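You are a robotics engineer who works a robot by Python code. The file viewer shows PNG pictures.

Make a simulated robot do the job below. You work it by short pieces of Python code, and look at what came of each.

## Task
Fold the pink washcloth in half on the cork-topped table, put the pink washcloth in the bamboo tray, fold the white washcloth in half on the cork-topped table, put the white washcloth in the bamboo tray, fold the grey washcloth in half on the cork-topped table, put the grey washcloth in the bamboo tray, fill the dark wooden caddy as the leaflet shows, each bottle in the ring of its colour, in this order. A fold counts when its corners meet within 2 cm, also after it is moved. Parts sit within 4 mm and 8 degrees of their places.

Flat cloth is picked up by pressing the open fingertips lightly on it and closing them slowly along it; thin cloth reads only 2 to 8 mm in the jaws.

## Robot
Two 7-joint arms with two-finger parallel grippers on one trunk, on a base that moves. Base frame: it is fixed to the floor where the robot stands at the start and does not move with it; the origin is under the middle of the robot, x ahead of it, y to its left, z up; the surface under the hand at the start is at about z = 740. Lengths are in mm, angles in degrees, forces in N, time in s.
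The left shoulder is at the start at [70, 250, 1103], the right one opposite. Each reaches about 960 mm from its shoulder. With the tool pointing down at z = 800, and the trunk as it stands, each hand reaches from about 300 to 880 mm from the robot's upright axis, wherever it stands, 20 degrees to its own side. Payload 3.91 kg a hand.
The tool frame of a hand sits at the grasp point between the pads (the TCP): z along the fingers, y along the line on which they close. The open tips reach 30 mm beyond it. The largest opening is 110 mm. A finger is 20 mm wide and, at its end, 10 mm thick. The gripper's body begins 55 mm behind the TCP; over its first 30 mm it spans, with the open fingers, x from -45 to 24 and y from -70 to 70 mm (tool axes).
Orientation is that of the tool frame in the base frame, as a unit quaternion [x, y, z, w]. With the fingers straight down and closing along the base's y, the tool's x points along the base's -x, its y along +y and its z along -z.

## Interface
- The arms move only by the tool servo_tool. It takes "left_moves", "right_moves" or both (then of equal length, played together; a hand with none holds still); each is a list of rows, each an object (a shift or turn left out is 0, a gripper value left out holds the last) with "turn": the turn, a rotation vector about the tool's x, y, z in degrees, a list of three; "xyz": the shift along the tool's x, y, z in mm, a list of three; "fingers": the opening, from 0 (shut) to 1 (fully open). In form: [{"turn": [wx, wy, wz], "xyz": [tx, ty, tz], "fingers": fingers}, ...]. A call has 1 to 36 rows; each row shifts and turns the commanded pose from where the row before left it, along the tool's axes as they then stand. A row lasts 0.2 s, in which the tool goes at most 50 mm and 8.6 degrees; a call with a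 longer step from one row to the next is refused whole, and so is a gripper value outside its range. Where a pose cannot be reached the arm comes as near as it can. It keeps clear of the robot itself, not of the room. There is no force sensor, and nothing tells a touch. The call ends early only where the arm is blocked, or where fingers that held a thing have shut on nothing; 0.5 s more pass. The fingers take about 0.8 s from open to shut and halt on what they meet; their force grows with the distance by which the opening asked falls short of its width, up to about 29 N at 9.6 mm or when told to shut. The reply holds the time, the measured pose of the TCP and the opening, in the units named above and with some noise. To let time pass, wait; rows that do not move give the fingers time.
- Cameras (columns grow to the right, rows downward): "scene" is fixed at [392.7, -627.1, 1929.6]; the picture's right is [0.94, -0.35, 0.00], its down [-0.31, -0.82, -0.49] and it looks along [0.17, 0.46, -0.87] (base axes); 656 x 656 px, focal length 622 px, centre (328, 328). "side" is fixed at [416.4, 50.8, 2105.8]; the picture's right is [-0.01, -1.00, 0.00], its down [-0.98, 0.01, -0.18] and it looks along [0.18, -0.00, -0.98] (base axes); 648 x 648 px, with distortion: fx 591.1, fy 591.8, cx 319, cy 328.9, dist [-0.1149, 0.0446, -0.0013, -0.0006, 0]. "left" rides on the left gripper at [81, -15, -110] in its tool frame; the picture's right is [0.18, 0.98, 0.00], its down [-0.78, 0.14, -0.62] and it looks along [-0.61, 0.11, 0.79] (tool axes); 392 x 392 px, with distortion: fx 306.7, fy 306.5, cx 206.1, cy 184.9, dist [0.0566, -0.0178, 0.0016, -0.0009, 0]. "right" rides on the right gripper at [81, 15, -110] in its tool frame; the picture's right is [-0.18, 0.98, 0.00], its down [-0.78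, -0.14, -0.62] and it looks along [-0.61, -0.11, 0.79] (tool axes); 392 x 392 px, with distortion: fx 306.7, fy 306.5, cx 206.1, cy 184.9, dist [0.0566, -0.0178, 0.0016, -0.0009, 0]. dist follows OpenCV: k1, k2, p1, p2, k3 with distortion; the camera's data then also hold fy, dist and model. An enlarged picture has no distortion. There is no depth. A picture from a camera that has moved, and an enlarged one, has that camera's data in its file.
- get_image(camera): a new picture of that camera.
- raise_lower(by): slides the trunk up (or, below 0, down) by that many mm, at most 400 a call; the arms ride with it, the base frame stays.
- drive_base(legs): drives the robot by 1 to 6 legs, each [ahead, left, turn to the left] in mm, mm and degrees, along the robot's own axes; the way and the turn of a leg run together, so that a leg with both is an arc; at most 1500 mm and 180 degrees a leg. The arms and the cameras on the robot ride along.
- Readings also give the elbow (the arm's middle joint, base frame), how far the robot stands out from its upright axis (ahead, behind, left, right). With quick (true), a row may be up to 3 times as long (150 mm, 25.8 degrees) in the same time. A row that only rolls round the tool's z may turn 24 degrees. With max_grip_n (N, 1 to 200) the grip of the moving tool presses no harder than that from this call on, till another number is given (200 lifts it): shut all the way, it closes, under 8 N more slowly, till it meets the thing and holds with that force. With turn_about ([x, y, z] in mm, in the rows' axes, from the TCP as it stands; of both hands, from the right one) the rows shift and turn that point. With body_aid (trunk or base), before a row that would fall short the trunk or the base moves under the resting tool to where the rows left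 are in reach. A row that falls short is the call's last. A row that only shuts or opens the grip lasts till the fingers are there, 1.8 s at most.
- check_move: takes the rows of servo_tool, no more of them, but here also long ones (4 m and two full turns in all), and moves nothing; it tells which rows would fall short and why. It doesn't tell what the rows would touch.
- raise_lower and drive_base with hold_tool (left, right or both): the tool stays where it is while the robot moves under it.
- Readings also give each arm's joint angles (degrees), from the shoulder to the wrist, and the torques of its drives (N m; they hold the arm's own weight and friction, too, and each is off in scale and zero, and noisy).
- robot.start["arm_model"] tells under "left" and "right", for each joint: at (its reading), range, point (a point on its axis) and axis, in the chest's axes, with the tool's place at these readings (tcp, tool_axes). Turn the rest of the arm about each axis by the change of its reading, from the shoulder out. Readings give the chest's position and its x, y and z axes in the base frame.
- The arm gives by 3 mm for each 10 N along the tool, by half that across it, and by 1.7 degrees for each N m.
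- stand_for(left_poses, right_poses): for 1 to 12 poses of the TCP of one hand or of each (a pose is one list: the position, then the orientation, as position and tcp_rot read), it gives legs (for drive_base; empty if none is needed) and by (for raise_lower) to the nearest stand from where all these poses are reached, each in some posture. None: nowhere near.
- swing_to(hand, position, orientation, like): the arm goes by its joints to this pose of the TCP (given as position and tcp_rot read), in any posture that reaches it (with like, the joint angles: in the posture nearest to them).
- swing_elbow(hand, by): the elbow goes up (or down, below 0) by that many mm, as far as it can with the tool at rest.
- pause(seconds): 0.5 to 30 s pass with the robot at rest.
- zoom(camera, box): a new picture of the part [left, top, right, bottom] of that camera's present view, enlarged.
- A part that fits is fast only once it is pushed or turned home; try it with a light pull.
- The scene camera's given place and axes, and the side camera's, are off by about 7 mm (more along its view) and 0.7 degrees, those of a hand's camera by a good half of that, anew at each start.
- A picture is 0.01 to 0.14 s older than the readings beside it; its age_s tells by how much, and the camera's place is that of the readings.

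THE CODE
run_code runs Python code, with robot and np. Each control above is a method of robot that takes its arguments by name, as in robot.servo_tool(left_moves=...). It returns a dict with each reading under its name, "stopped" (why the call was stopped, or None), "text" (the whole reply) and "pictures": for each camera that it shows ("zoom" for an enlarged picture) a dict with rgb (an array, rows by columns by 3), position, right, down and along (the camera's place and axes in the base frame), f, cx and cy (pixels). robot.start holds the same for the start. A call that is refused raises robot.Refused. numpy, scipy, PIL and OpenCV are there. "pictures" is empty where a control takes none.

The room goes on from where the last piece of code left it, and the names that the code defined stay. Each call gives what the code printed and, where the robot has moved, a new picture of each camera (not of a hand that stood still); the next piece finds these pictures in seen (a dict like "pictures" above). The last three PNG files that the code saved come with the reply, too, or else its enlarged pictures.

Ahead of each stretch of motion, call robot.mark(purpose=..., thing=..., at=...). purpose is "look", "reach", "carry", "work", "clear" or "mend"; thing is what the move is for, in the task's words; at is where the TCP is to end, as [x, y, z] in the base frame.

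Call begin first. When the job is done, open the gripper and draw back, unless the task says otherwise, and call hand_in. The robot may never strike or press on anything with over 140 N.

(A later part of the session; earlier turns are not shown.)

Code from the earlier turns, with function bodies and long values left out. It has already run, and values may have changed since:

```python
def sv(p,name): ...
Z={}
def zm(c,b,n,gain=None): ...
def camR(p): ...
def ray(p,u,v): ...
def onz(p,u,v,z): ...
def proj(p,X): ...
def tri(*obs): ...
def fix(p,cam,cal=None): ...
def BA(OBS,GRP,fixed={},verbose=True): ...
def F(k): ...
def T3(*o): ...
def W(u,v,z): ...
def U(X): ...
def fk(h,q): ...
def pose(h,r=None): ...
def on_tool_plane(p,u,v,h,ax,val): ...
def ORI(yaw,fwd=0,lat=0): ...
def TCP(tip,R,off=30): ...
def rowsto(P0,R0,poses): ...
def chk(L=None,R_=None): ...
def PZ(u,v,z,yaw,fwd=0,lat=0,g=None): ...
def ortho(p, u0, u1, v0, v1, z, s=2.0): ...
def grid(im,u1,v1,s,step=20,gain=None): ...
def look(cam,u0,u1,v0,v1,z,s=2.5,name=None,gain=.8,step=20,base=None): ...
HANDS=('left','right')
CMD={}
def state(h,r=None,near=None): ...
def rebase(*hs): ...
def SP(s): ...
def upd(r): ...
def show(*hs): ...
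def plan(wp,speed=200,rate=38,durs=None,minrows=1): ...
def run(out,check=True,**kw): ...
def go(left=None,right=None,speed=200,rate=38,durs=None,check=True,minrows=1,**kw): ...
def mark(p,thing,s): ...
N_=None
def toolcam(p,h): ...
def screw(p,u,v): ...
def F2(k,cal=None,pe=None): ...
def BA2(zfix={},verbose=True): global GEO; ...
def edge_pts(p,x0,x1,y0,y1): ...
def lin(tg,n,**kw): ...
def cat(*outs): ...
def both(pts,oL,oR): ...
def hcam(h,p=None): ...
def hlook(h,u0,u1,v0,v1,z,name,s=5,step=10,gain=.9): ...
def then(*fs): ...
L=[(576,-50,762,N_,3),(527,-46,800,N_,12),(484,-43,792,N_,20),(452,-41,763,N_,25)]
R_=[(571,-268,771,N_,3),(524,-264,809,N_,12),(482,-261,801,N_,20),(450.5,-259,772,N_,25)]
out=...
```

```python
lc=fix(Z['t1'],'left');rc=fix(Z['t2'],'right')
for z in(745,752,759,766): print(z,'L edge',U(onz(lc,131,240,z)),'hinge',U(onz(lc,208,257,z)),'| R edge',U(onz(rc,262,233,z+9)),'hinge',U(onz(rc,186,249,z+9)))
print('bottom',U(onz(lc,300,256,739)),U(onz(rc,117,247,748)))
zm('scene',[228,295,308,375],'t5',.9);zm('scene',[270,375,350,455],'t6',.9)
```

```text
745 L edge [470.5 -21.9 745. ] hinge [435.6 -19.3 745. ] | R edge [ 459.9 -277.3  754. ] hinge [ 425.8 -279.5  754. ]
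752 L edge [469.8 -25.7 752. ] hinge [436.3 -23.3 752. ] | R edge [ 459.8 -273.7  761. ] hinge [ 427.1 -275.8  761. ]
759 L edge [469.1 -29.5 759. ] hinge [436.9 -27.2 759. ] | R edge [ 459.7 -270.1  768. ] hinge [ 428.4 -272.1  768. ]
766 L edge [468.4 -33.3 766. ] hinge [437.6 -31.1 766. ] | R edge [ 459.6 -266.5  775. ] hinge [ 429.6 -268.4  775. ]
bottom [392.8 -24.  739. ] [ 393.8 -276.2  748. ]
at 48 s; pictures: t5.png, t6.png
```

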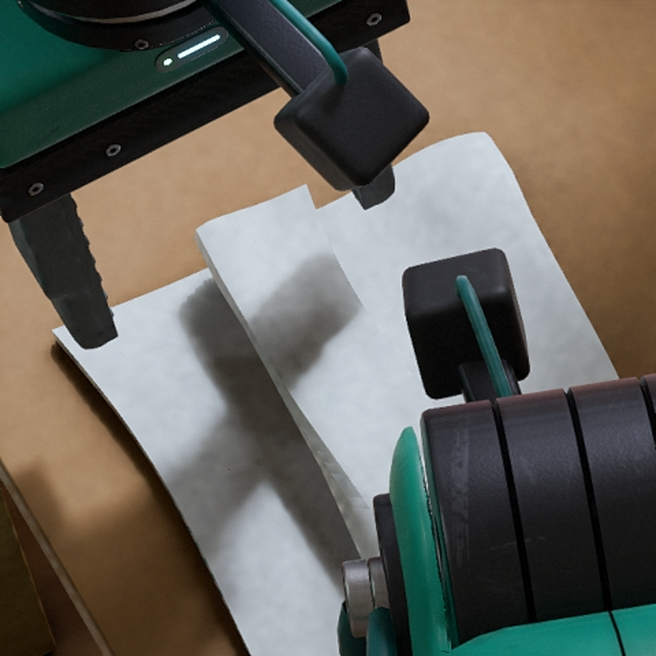

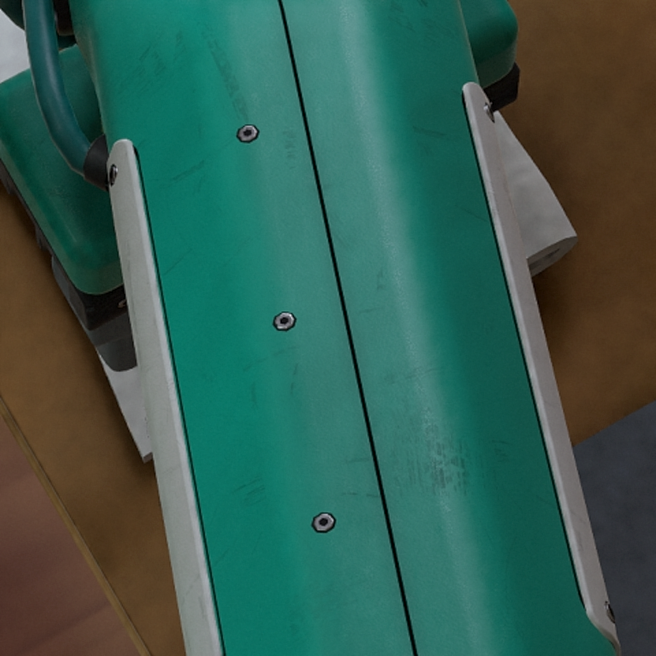

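```python
rebase()
mark('work','white washcloth',(378,-45,765,-90,0,-4))
def sweep(hl,hr,vl,vr,ul,ur):
    out={}
    for h,hg,v,dz,u0,yaw,lat in(('left',hl,vl,-5.5,ul,-90,-4),('right',hr,vr,4,ur,90,4)):
        pts=[(u0,753.5,70),(hg+29,754,70),(hg+19,763,68),(hg,770,62),(hg-30,770,56),(hg-22,792,56),(hg+25,800,56)]
        out[h]=[(uf-g/2-1,v,z+dz,yaw,0,lat,g) for uf,z,g in pts]
    return out
r=go(**sweep(436,427,-46,-259,478,473),speed=[55,45,45,60,70,80,110]); show()
p,im=look('side',360,560,-310,0,750,2.6,'o1')
zm('left',[150,60,330,200],'t1',.9);zm('right',[70,60,250,200],'t2',.9)
```

```text
left meas [431.3 -46.4 793.3 -89.6  -0.1  -3.7  56.8] cmd [432.  -46.  794.5 -90.    0.   -4.   56. ] 
   q [  93.2    9.5 -107.6  112.7  -94.5   69.3   10.8] tq [21.54, -1.62, 6.1, 1.2, -0.06, -0.42, 0.31] elbow [ 470.1  320.8 1124. ]
right meas [ 423.1 -259.4  804.    90.1   -0.     4.    56.6] cmd [ 423. -259.  804.   90.    0.    4.   56.] 
   q [  97.7   68.9 -114.9  135.8  -99.7   72.   -19.6] tq [12.07, -1.8, 7.11, 2.46, -0.06, -0.16, 0.04] elbow [ 283.7 -604.9 1120. ]
at 52 s; pictures: scene, right, left, side, o1.png, t1.png, t2.png
```

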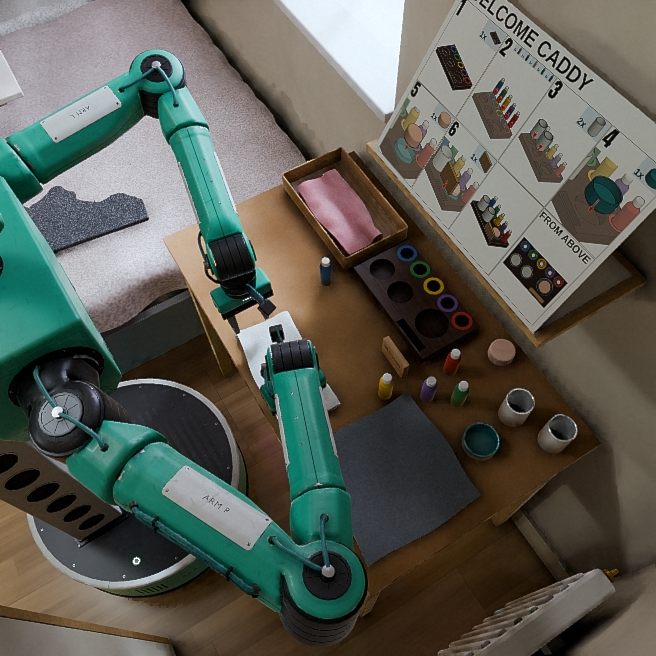

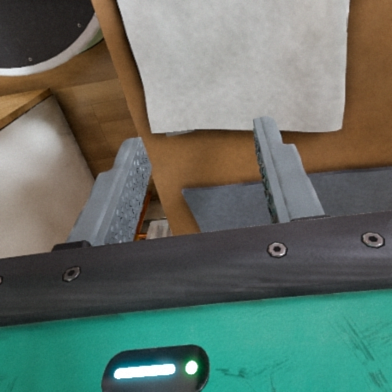

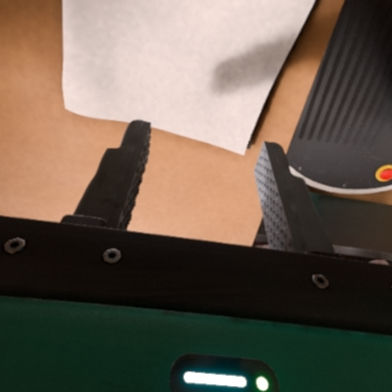

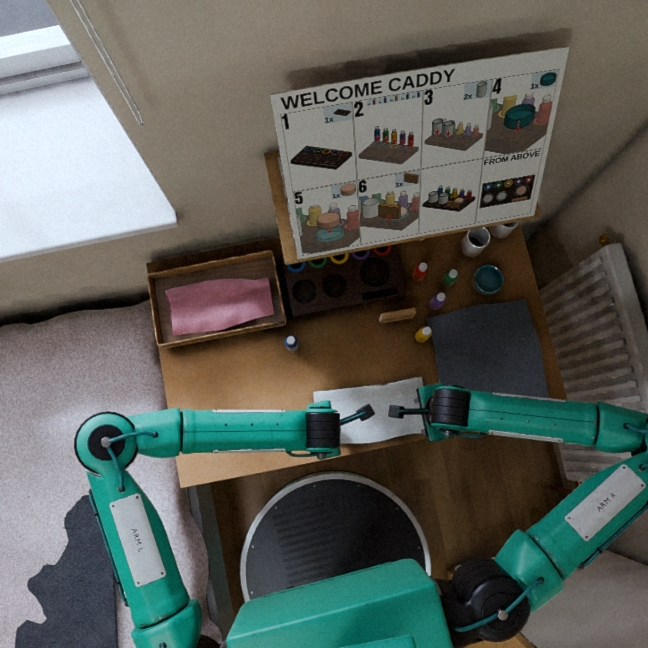

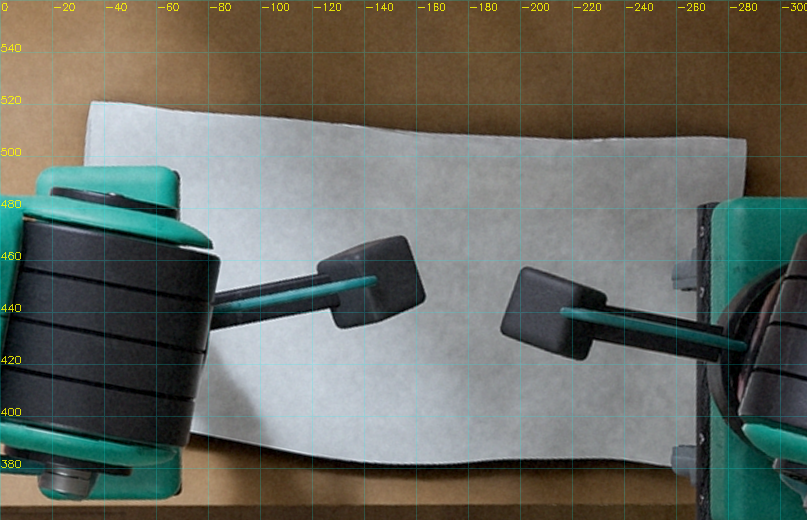

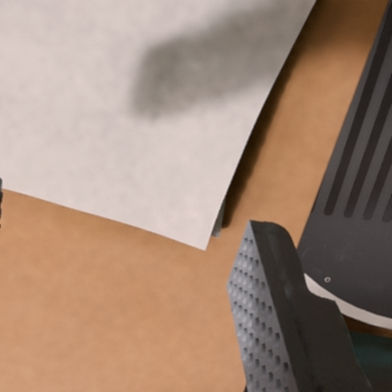

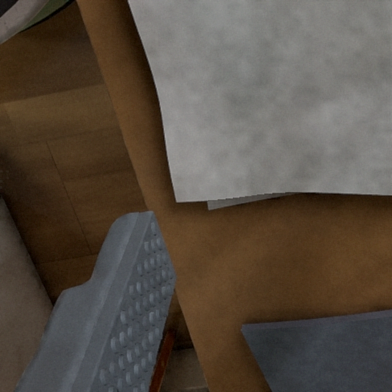

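```python
lc=fix(Z['t1'],'left');rc=fix(Z['t2'],'right')
print('L top',U(onz(lc,206,249,746)),'bottom',U(onz(lc,220,236,739)))
print('R top',U(onz(rc,176,202,753)),'bottom',U(onz(rc,208,210,748)))
print('fold ends',U(onz(hcam('left'),65,108,743)),U(onz(hcam('right'),342,129,752)))
```

```text
L top [398.5 -22.1 746. ] bottom [393.5 -24.2 739. ]
R top [ 385.2 -269.5  753. ] bottom [ 393.4 -276.1  748. ]
fold ends [521.7 -32.1 743. ] [ 514.7 -289.6  752. ]
at 52 s; pictures: none, as the robot has not moved
```

```python
rebase()
mark('reach','white washcloth',(486,-47,740,-90,0,-4))
r=go(left=[(478,-47,778,-90,0,-4,56),(486,-47,752),(N_,N_,739)],right=[(472,-269,787,90,0,4,56),(481,-271,760),(N_,N_,747)],speed=[110,70,28]); show()
```

```text
left meas [486.1 -47.4 741.9 -90.1  -0.2  -4.2  53.8] cmd [486. -47. 739. -90.   0.  -4.  56.] 
   q [  88.     9.1 -110.   101.8  -96.2   66.3    0.8] tq [20.57, -2.65, 4.56, 0.75, -0.15, -0.64, 0.2] elbow [ 470.7  318.7 1088. ]
right meas [ 481.5 -271.1  749.2   90.1    0.     3.9   56.4] cmd [ 481. -271.  747.   90.    0.    4.   56.] 
   q [  92.    64.  -116.3  123.4 -101.8   65.6  -25.9] tq [11.63, -0.94, 7.15, 1.54, 0.12, -0.09, 0.05] elbow [ 313.7 -588.  1106. ]
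at 54 s; pictures: scene, right, left, side
```

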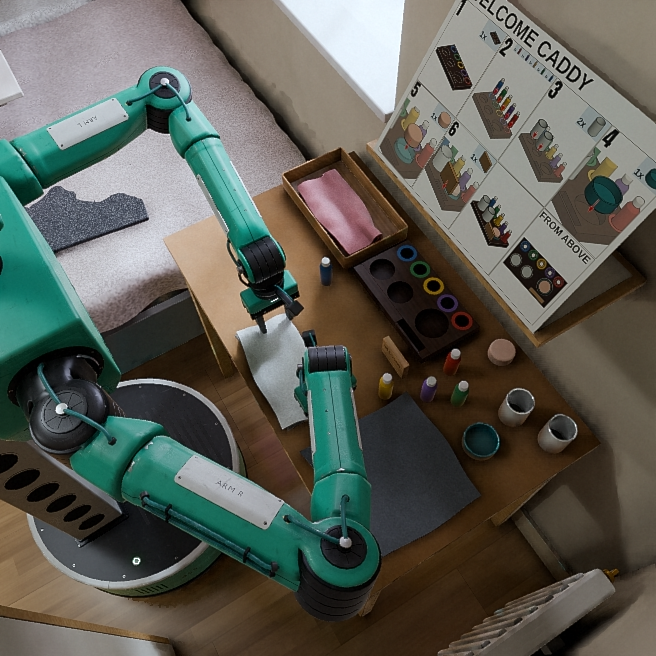

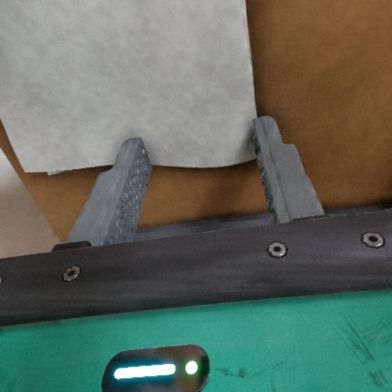

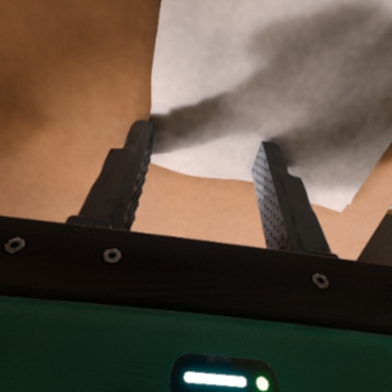

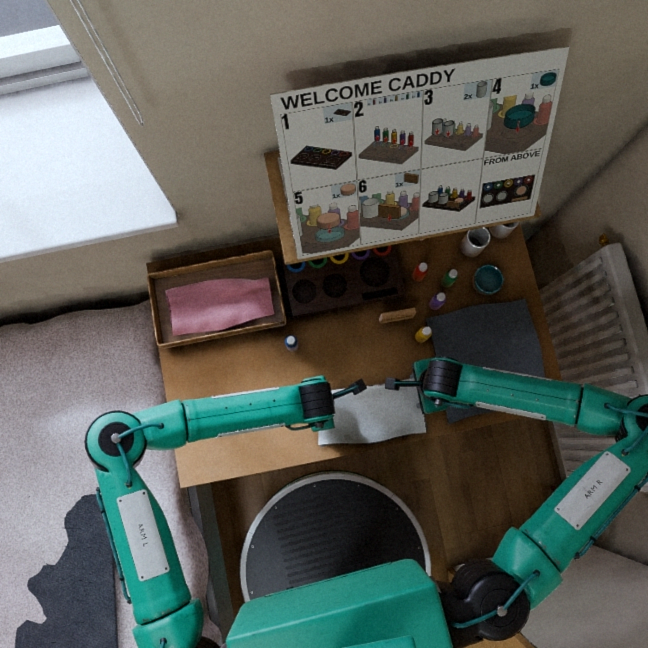

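```python
def pinch2(du=22):
    return then(lambda:lin({h:(CMD[h][0]-du,N_,N_,N_,N_,N_,12) for h in HANDS},8),lambda:lin({h:(N_,N_,N_,N_,N_,N_,0) for h in HANDS},1))
r=run(pinch2(21.5)); show()
zm('left',[110,70,392,260],'t1',.9);zm('right',[10,70,300,220],'t2',.9);zm('scene',[265,365,345,445],'t5',.9)
```

```text
left meas [467.  -48.5 742.5 -90.2   0.5  -4.6   9. ] cmd [464.5 -47.  739.  -90.    0.   -4.    0. ] 
   q [  88.2    9.2 -110.3  105.4  -98.7   66.1    4.9] tq [18.05, -1.57, 2.53, 4.41, 0.61, 0.43, 0.25] elbow [ 470.7  318.7 1088. ]
right meas [ 461.7 -270.2  749.3   89.9    0.4    4.2    8.7] cmd [ 459.5 -271.   747.    90.     0.     4.     0. ] 
   q [  91.3   66.  -116.3  126.9 -104.1   65.8  -23.7] tq [10.22, 1.45, 4.69, 2.12, 0.33, 1.05, 0.08] elbow [ 302.1 -594.9 1103. ]
at 57 s; pictures: scene, right, left, side, t1.png, t2.png, t5.png
```

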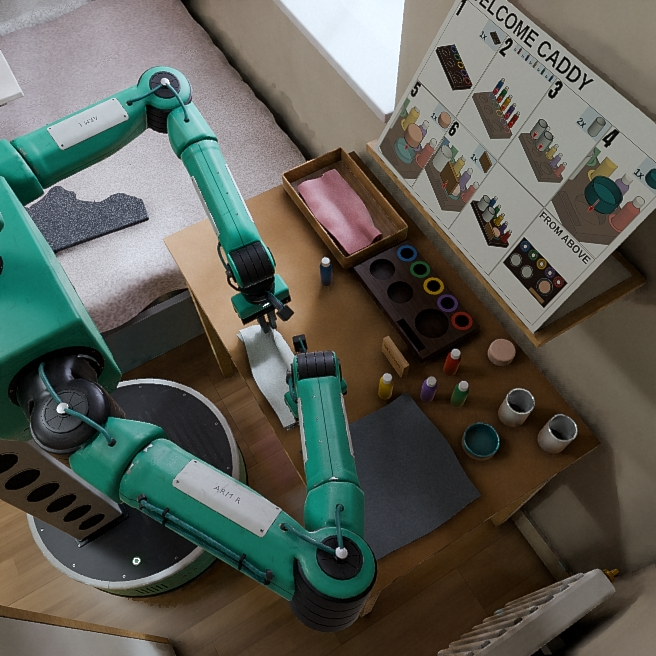

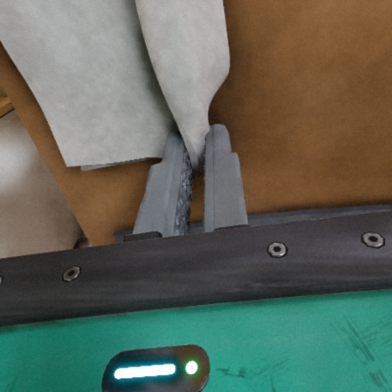

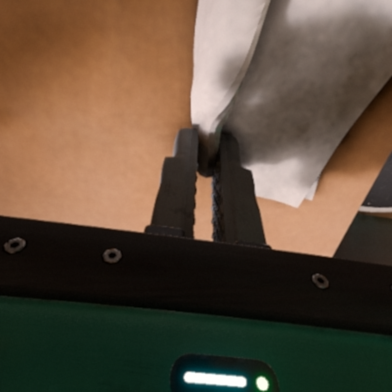

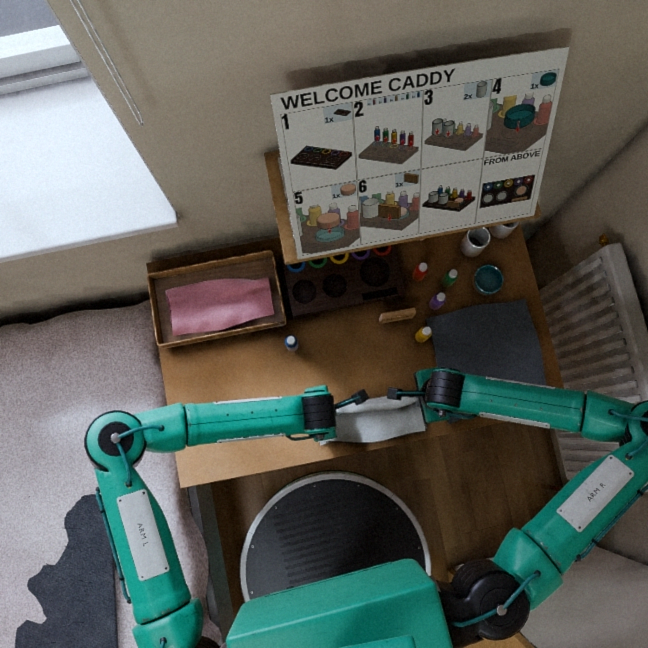

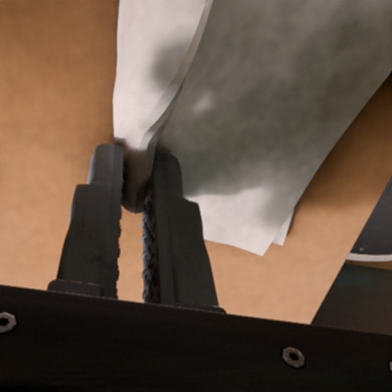

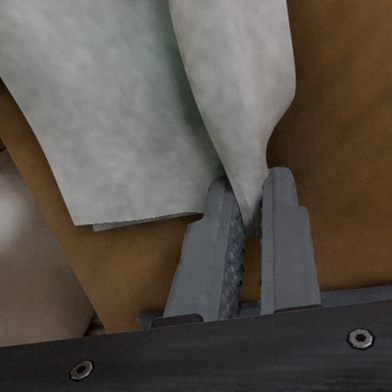

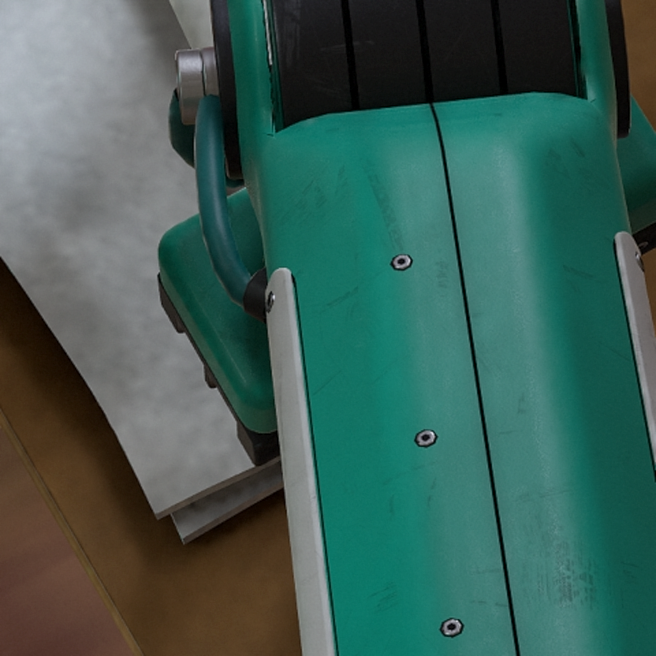

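```python
mark('carry','white washcloth',(776,257,780,-90,20,-4))
L=[(467,-46,790,N_,2),(505,10,895,N_,10),(600,205,920,N_,18),(690,255,905,N_,21),(724,257,866,N_,21),(730,257,832,N_,20),(748,257,803,N_,20),(776,257,780,N_,20)]
R_=[(462,-270,798,N_,2),(502,-214,904,N_,10),(600,-19,929,N_,18),(692,31,914,N_,21),(727,33,876,N_,21),(733,33,843,N_,20),(751,33,815,N_,20),(779,33,793,N_,20)]
r=go(left=L,right=R_,speed=[90,170,220,170,110,90,80,65]); show()
p,im=look('side',660,900,-30,320,758,2.4,'o1',gain=.8)
```

```text
left meas [777.7 257.1 779.2 -90.1  19.8  -4.5   8.5] cmd [776. 257. 780. -90.  20.  -4.   0.] 
   q [  89.8   33.6 -108.2   75.5  -96.2   54.1  -47.8] tq [26.56, -0.47, 6.52, -0.96, -0.46, -0.6, 0.2] elbow [ 408.3  475.4 1099.9]
right meas [780.1  33.7 794.1  89.7  20.    4.1   8.1] cmd [779.  33. 793.  90.  20.   4.   0.] 
   q [  89.6   10.7 -106.2   68.  -101.4   61.8  -24.3] tq [27.15, 0.58, 8.34, -1.19, -0.52, 0.07, 0.15] elbow [ 502.  -281.2 1098.9]
at 62 s; pictures: scene, right, left, side, o1.png
```

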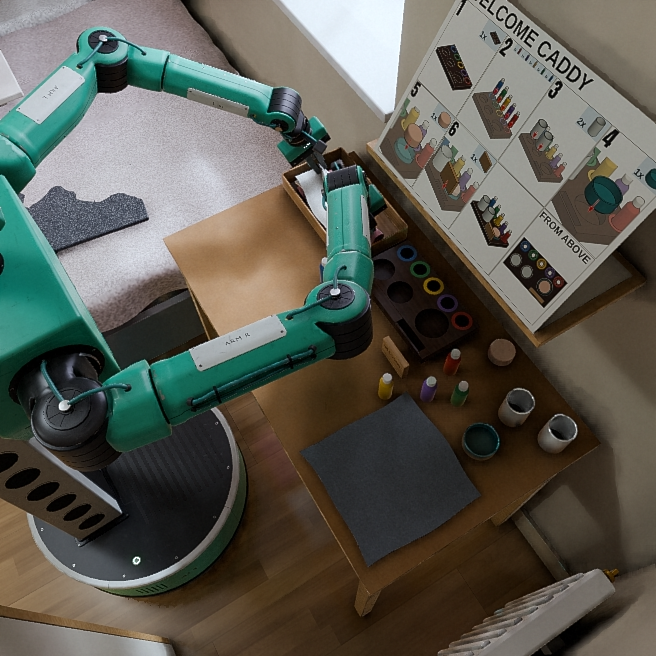

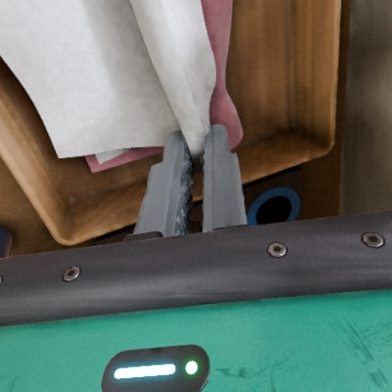

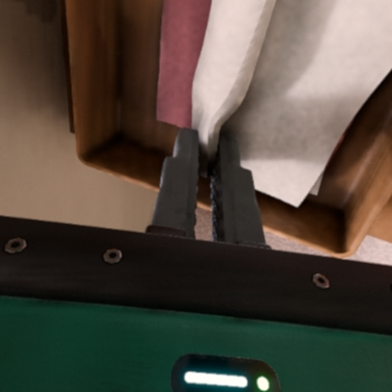

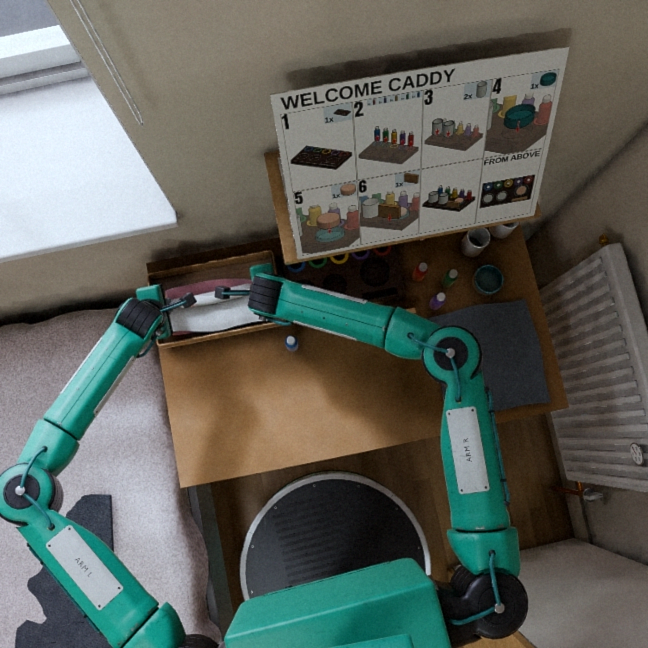

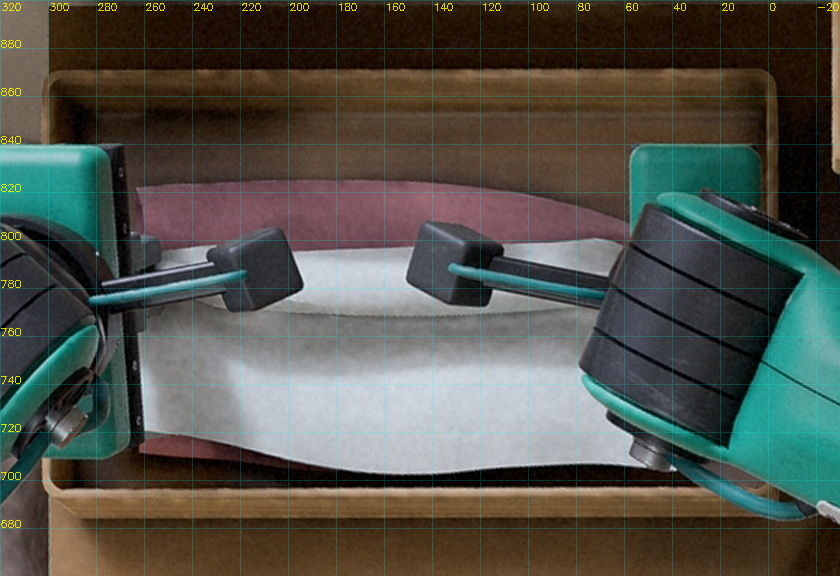

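```python
mark('clear','white washcloth',(640,200,845,-90,8,-4))
out=then(lambda:lin({'left':(783,N_,780,N_,N_,N_,N_),'right':(786,N_,793,N_,N_,N_,N_)},1),
         lambda:lin({'left':(788,N_,784,N_,N_,N_,40),'right':(791,N_,797,N_,N_,N_,40)},2),
         lambda:plan({'left':[(782,257,818,N_,18,N_,50),(725,257,842,N_,15),(640,230,848,N_,8)],'right':[(785,33,829,N_,18,N_,50),(727,33,852,N_,15),(640,6,857,N_,8)]},speed=[110,160,180]))
r=run(out); show()
p,im=look('side',660,900,-30,320,760,2.4,'o1',gain=.8)
zm('right',[200,0,392,150],'t2',.8);zm('left',[0,0,200,130],'t1',.8)
```

```text
left meas [641.4 229.5 847.4 -90.2   8.   -4.3  49.2] cmd [640. 230. 848. -90.   8.  -4.  50.] 
   q [  98.5   41.7 -107.6   98.9  -89.7   69.   -36.5] tq [22.73, -2.31, 7.2, -0.42, -0.07, -0.42, 0.27] elbow [ 371.1  520.4 1148. ]
right meas [640.8   5.5 856.8  89.8   8.3   3.7  49. ] cmd [640.   6. 857.  90.   8.   4.  50.] 
   q [  96.    21.5 -102.4   93.9  -92.6   73.7  -13.9] tq [23.77, 0.67, 10.21, -0.05, -0.12, -0.26, 0.04] elbow [ 487.8 -354.7 1143. ]
at 66 s; pictures: scene, right, left, side, o1.png, t2.png, t1.png
```

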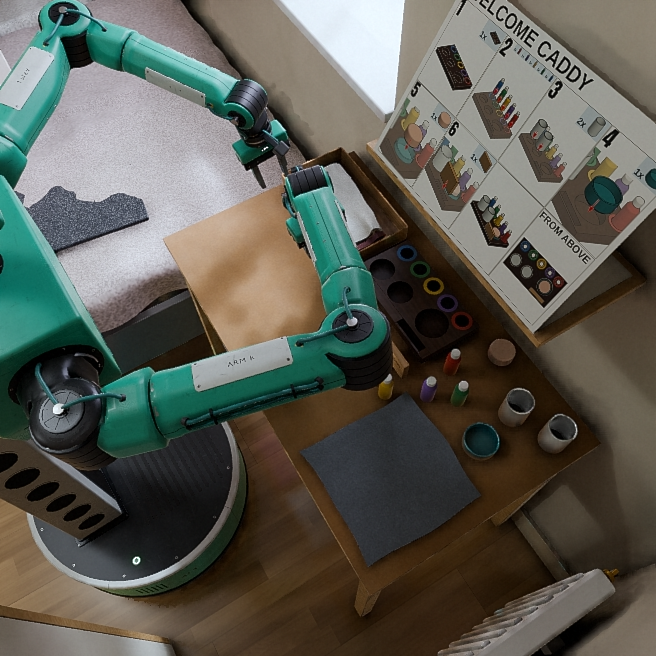

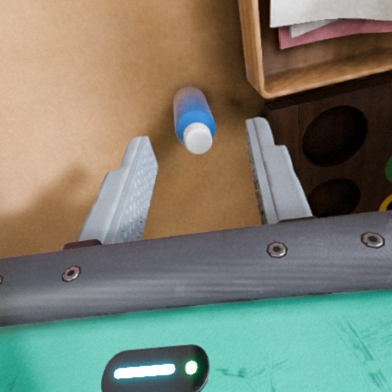

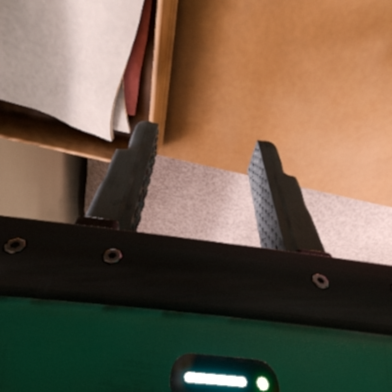

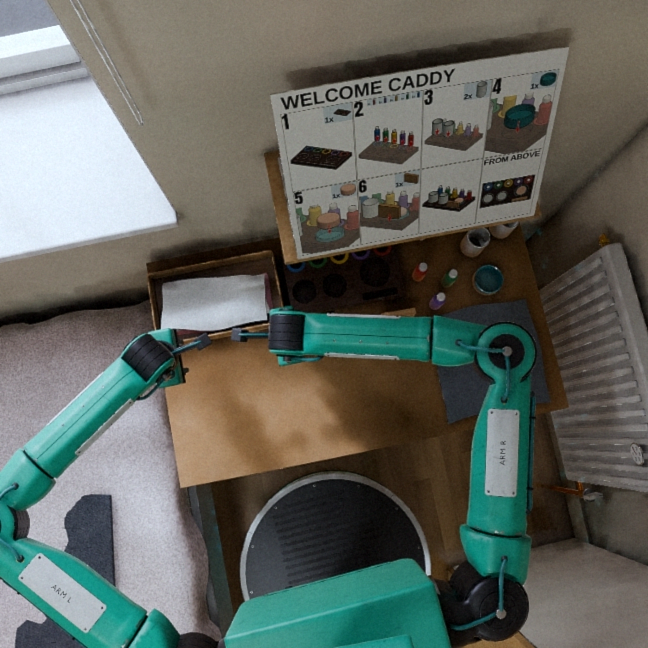

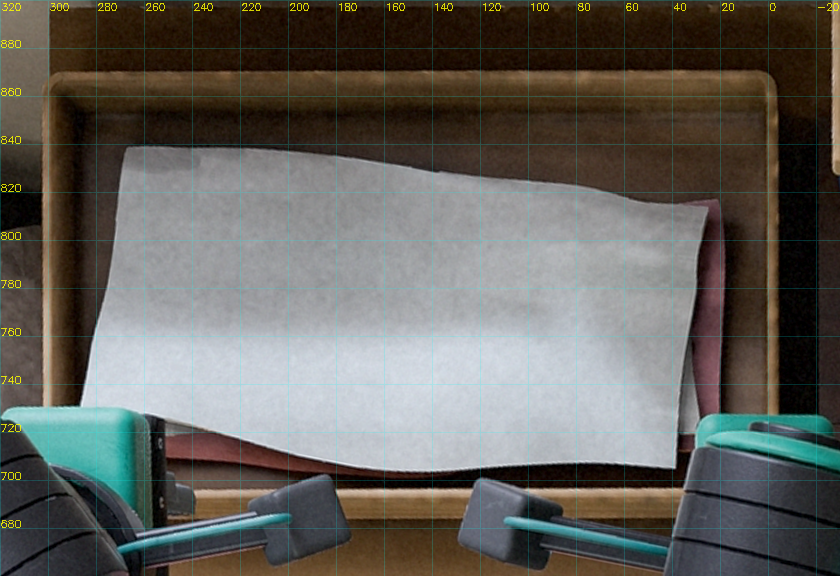

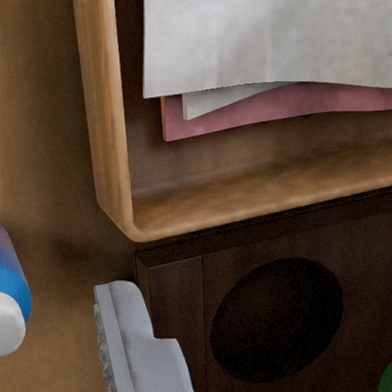

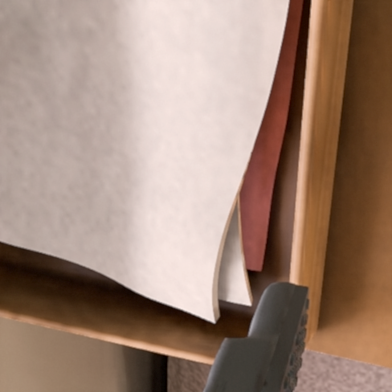

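```python
lc=fix(Z['t1'],'left');rc=fix(Z['t2'],'right');sd=p
for n,uv,b_ in(('top',(705,39),(143,98)),('bot',(719,29),(183,121)),('pink',(712,20),(163,141))):
    X,e=tri((sd,*proj(sd,W(*uv,760))),(rc,*b_)); print('right',n,U(X),e)
for z in(750,755,760,765,770,775): print(z,'L top',U(onz(lc,215,322,z)),'bot',U(onz(lc,251,306,z)),'pink',U(onz(lc,261,271,z)))
zm('scene',[275,150,335,210],'t5',.8);zm('side',[145,300,205,360],'t6',.8);zm('scene',[335,205,395,265],'t7',.6)
```

```text
right top [704.1  39.1 774.3] [2.3, 2.3]
right bot [717.5  29.3 775.3] [2.0, 2.0]
right pink [714.5  20.9 759.9] [2.6, 2.6]
750 L top [730.9 292.5 750. ] bot [714.5 280.5 750. ] pink [710.9 263.1 750. ]
755 L top [728.9 289.7 755. ] bot [712.9 278.  755. ] pink [709.3 260.9 755. ]
760 L top [726.9 286.9 760. ] bot [711.2 275.4 760. ] pink [707.7 258.8 760. ]
765 L top [724.9 284.1 765. ] bot [709.6 272.9 765. ] pink [706.1 256.6 765. ]
770 L top [722.9 281.3 770. ] bot [707.9 270.3 770. ] pink [704.6 254.4 770. ]
775 L top [720.9 278.5 775. ] bot [706.3 267.8 775. ] pink [703.  252.2 775. ]
at 66 s; pictures: t5.png, t6.png, t7.png
```

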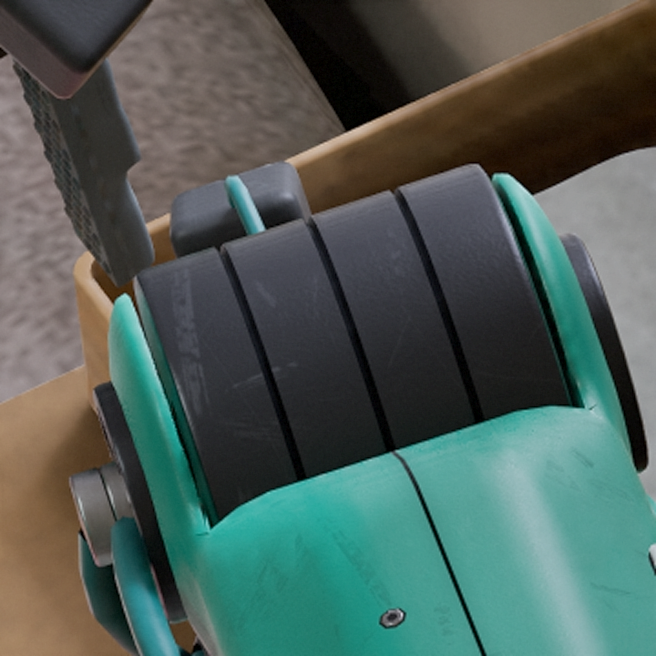

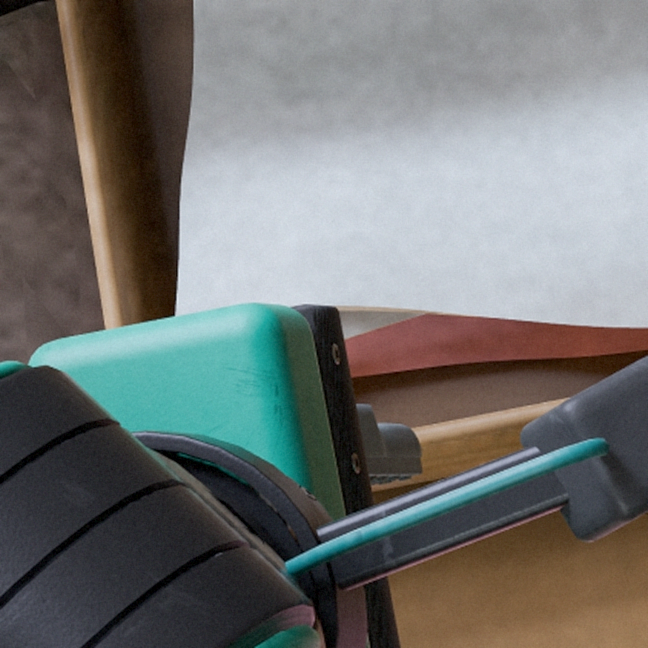

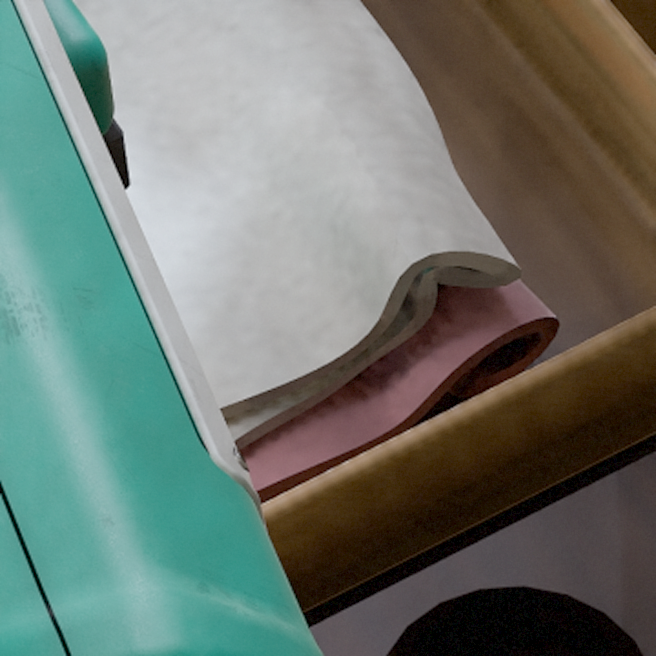

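```python
rebase()
mark('mend','white washcloth',(744,262,753,-90,0,-5))
r=go(left=[(715,258,825,-90,3,-5,10),(744,262,790,N_,0,N_,0),(N_,N_,765),(N_,N_,753)],right=[(705,44,835,90,3,5,10),(730,52,799,N_,0,N_,0),(N_,N_,774),(N_,N_,762)],speed=[150,110,70,25]); show()
zm('left',[130,60,330,230],'t1',.8);zm('right',[70,60,270,230],'t2',.8)
```

```text
left meas [743.7 262.2 754.4 -90.    0.2  -5.2   0. ] cmd [744. 262. 753. -90.   0.  -5.   0.] 
   q [  86.8   28.9 -105.9   63.6  -80.2   70.1  -60.3] tq [25.58, -1.82, 5.67, -0.65, 0.0, -0.26, 0.16] elbow [ 424.2  447.9 1083.1]
right meas [730.5  52.5 763.9  90.1   0.    5.2   0. ] cmd [730.  52. 762.  90.   0.   5.   0.] 
   q [  85.     6.5 -101.7   57.9  -84.7   72.6  -36.1] tq [25.02, -0.32, 7.06, -1.32, -0.03, -0.13, 0.02] elbow [ 502.5 -251.5 1069.1]
at 68 s; pictures: scene, right, left, side, t1.png, t2.png
```

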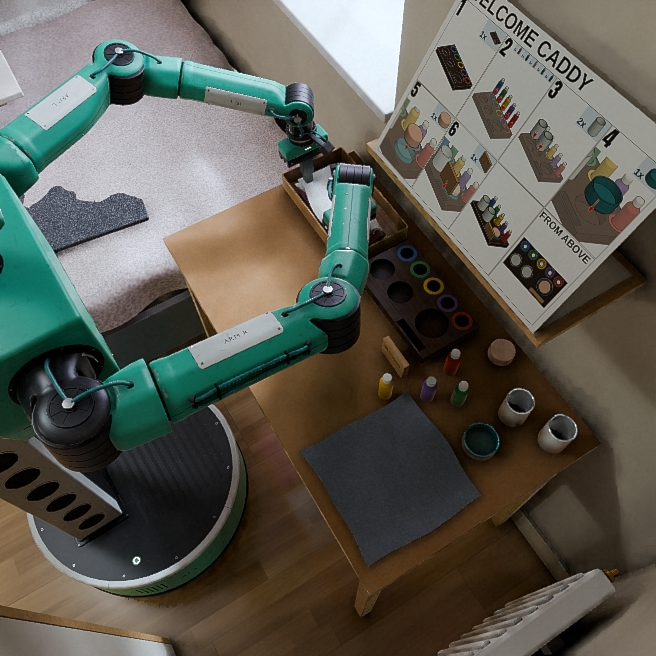

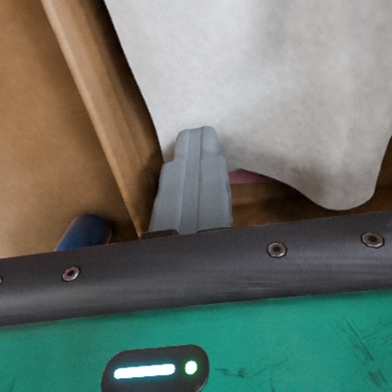

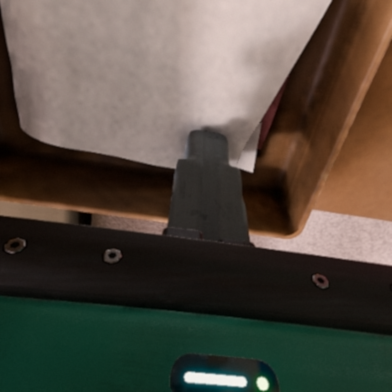

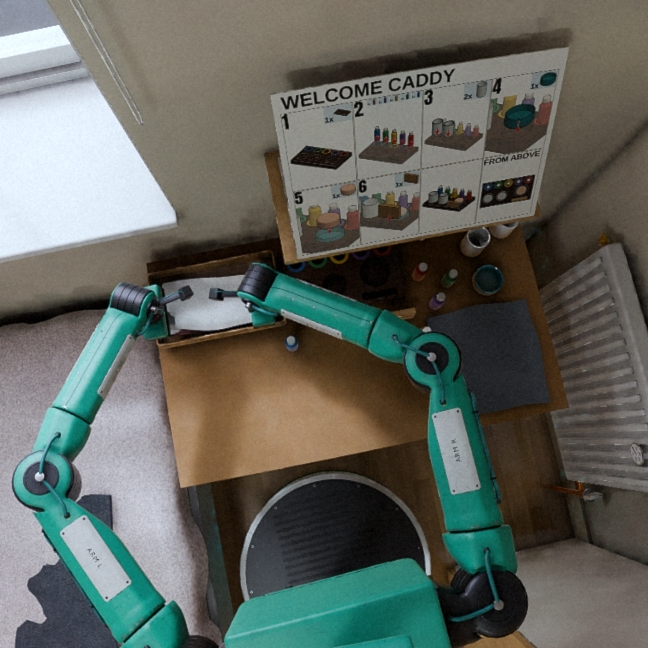

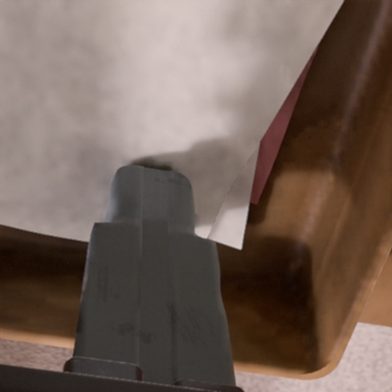

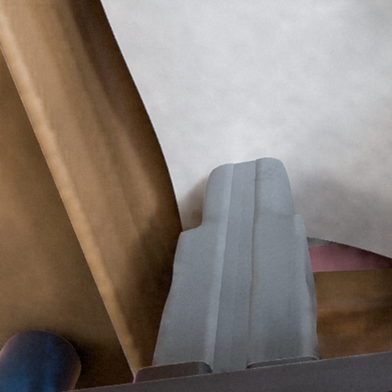

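```python
r=run(lin({'left':(737,258,753.4),'right':(737,48,762.8)},3)); show()
zm('left',[130,60,330,230],'t1',.8);zm('right',[70,60,270,230],'t2',.8)
p,im=look('side',660,900,-30,320,760,2.4,'o1',gain=.8)
```

```text
left meas [737.4 259.1 754.2 -90.    0.2  -5.2   0. ] cmd [737.  258.  753.4 -90.    0.   -5.    0. ] 
   q [  87.1   29.5 -106.1   65.5  -80.6   69.9  -58.9] tq [26.61, -1.12, 5.44, -0.63, -0.01, -0.3, 0.22] elbow [ 422.8  451.2 1084.1]
right meas [736.3  49.5 763.9  90.2  -0.1   5.3   0. ] cmd [737.   48.  762.8  90.    0.    5.    0. ] 
   q [  84.9    6.4 -101.5   56.6  -84.4   72.8  -37.5] tq [26.57, -0.47, 7.03, -0.42, -0.29, 0.17, 0.08] elbow [ 501.7 -250.3 1067.8]
at 69 s; pictures: scene, right, left, side, t1.png, t2.png, o1.png
```

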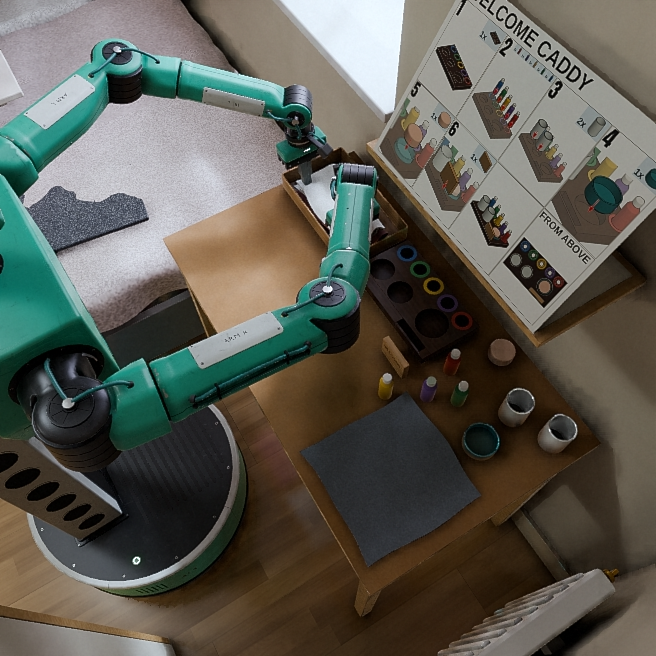

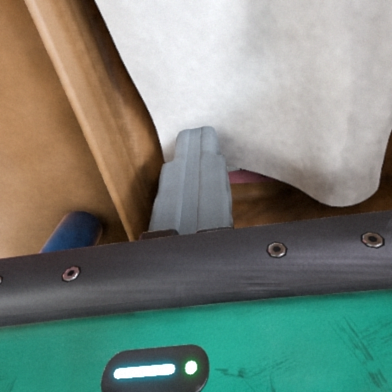

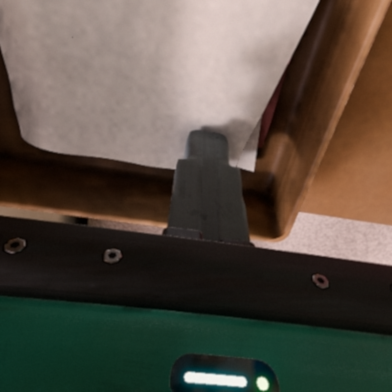

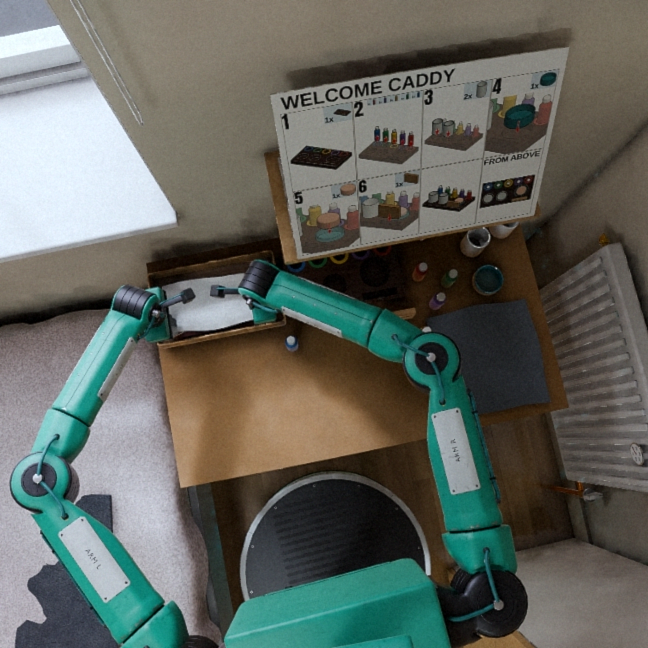

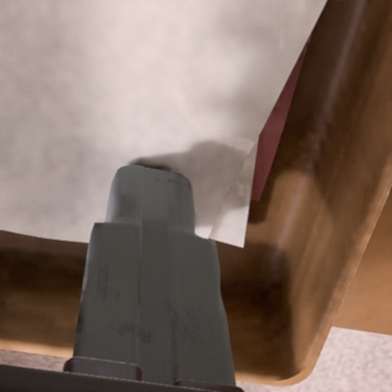

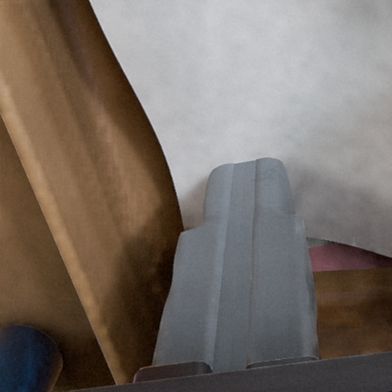

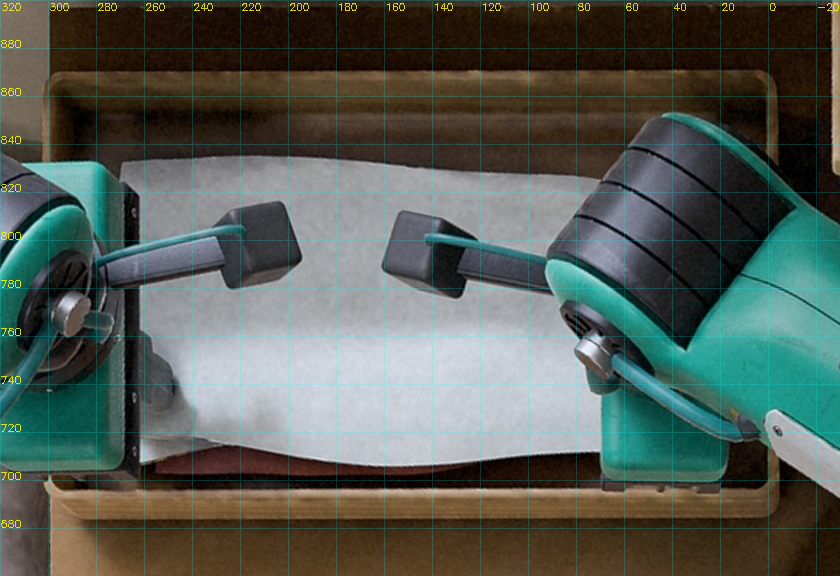

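```python
mark('mend','white washcloth',(675,50,805,90,0,4))
r=go(left=[(735,258,800,N_,0,-4,20),(660,262,835,N_,0,-4,50)],right=[(735,48,803,N_,0,4,0),(672,48,812,N_,0,4,50)],speed=[90,130]); show()
p,im=look('side',660,900,-30,320,765,2.4,'o1',gain=.8)
zm('right',[190,0,392,200],'t2',.8);zm('left',[20,20,220,180],'t1',.8)
```

```text
left meas [660.  262.8 835.9 -89.9   0.2  -3.8  49.9] cmd [660. 262. 835. -90.   0.  -4.  50.] 
   q [  96.6   40.1 -107.1   88.3  -81.9   74.4  -46.9] tq [23.36, -2.39, 6.89, -1.11, 0.09, -0.32, 0.12] elbow [ 379.7  511.4 1138.1]
right meas [672.1  47.7 812.1  90.3  -0.    4.2  50.1] cmd [672.  48. 812.  90.   0.   4.  50.] 
   q [  90.4   12.5 -101.8   75.7  -85.2   74.7  -24.6] tq [25.08, -0.24, 10.04, -0.21, 0.09, -0.05, 0.03] elbow [ 501.7 -293.2 1105.9]
at 71 s; pictures: scene, right, left, side, o1.png, t2.png, t1.png
```

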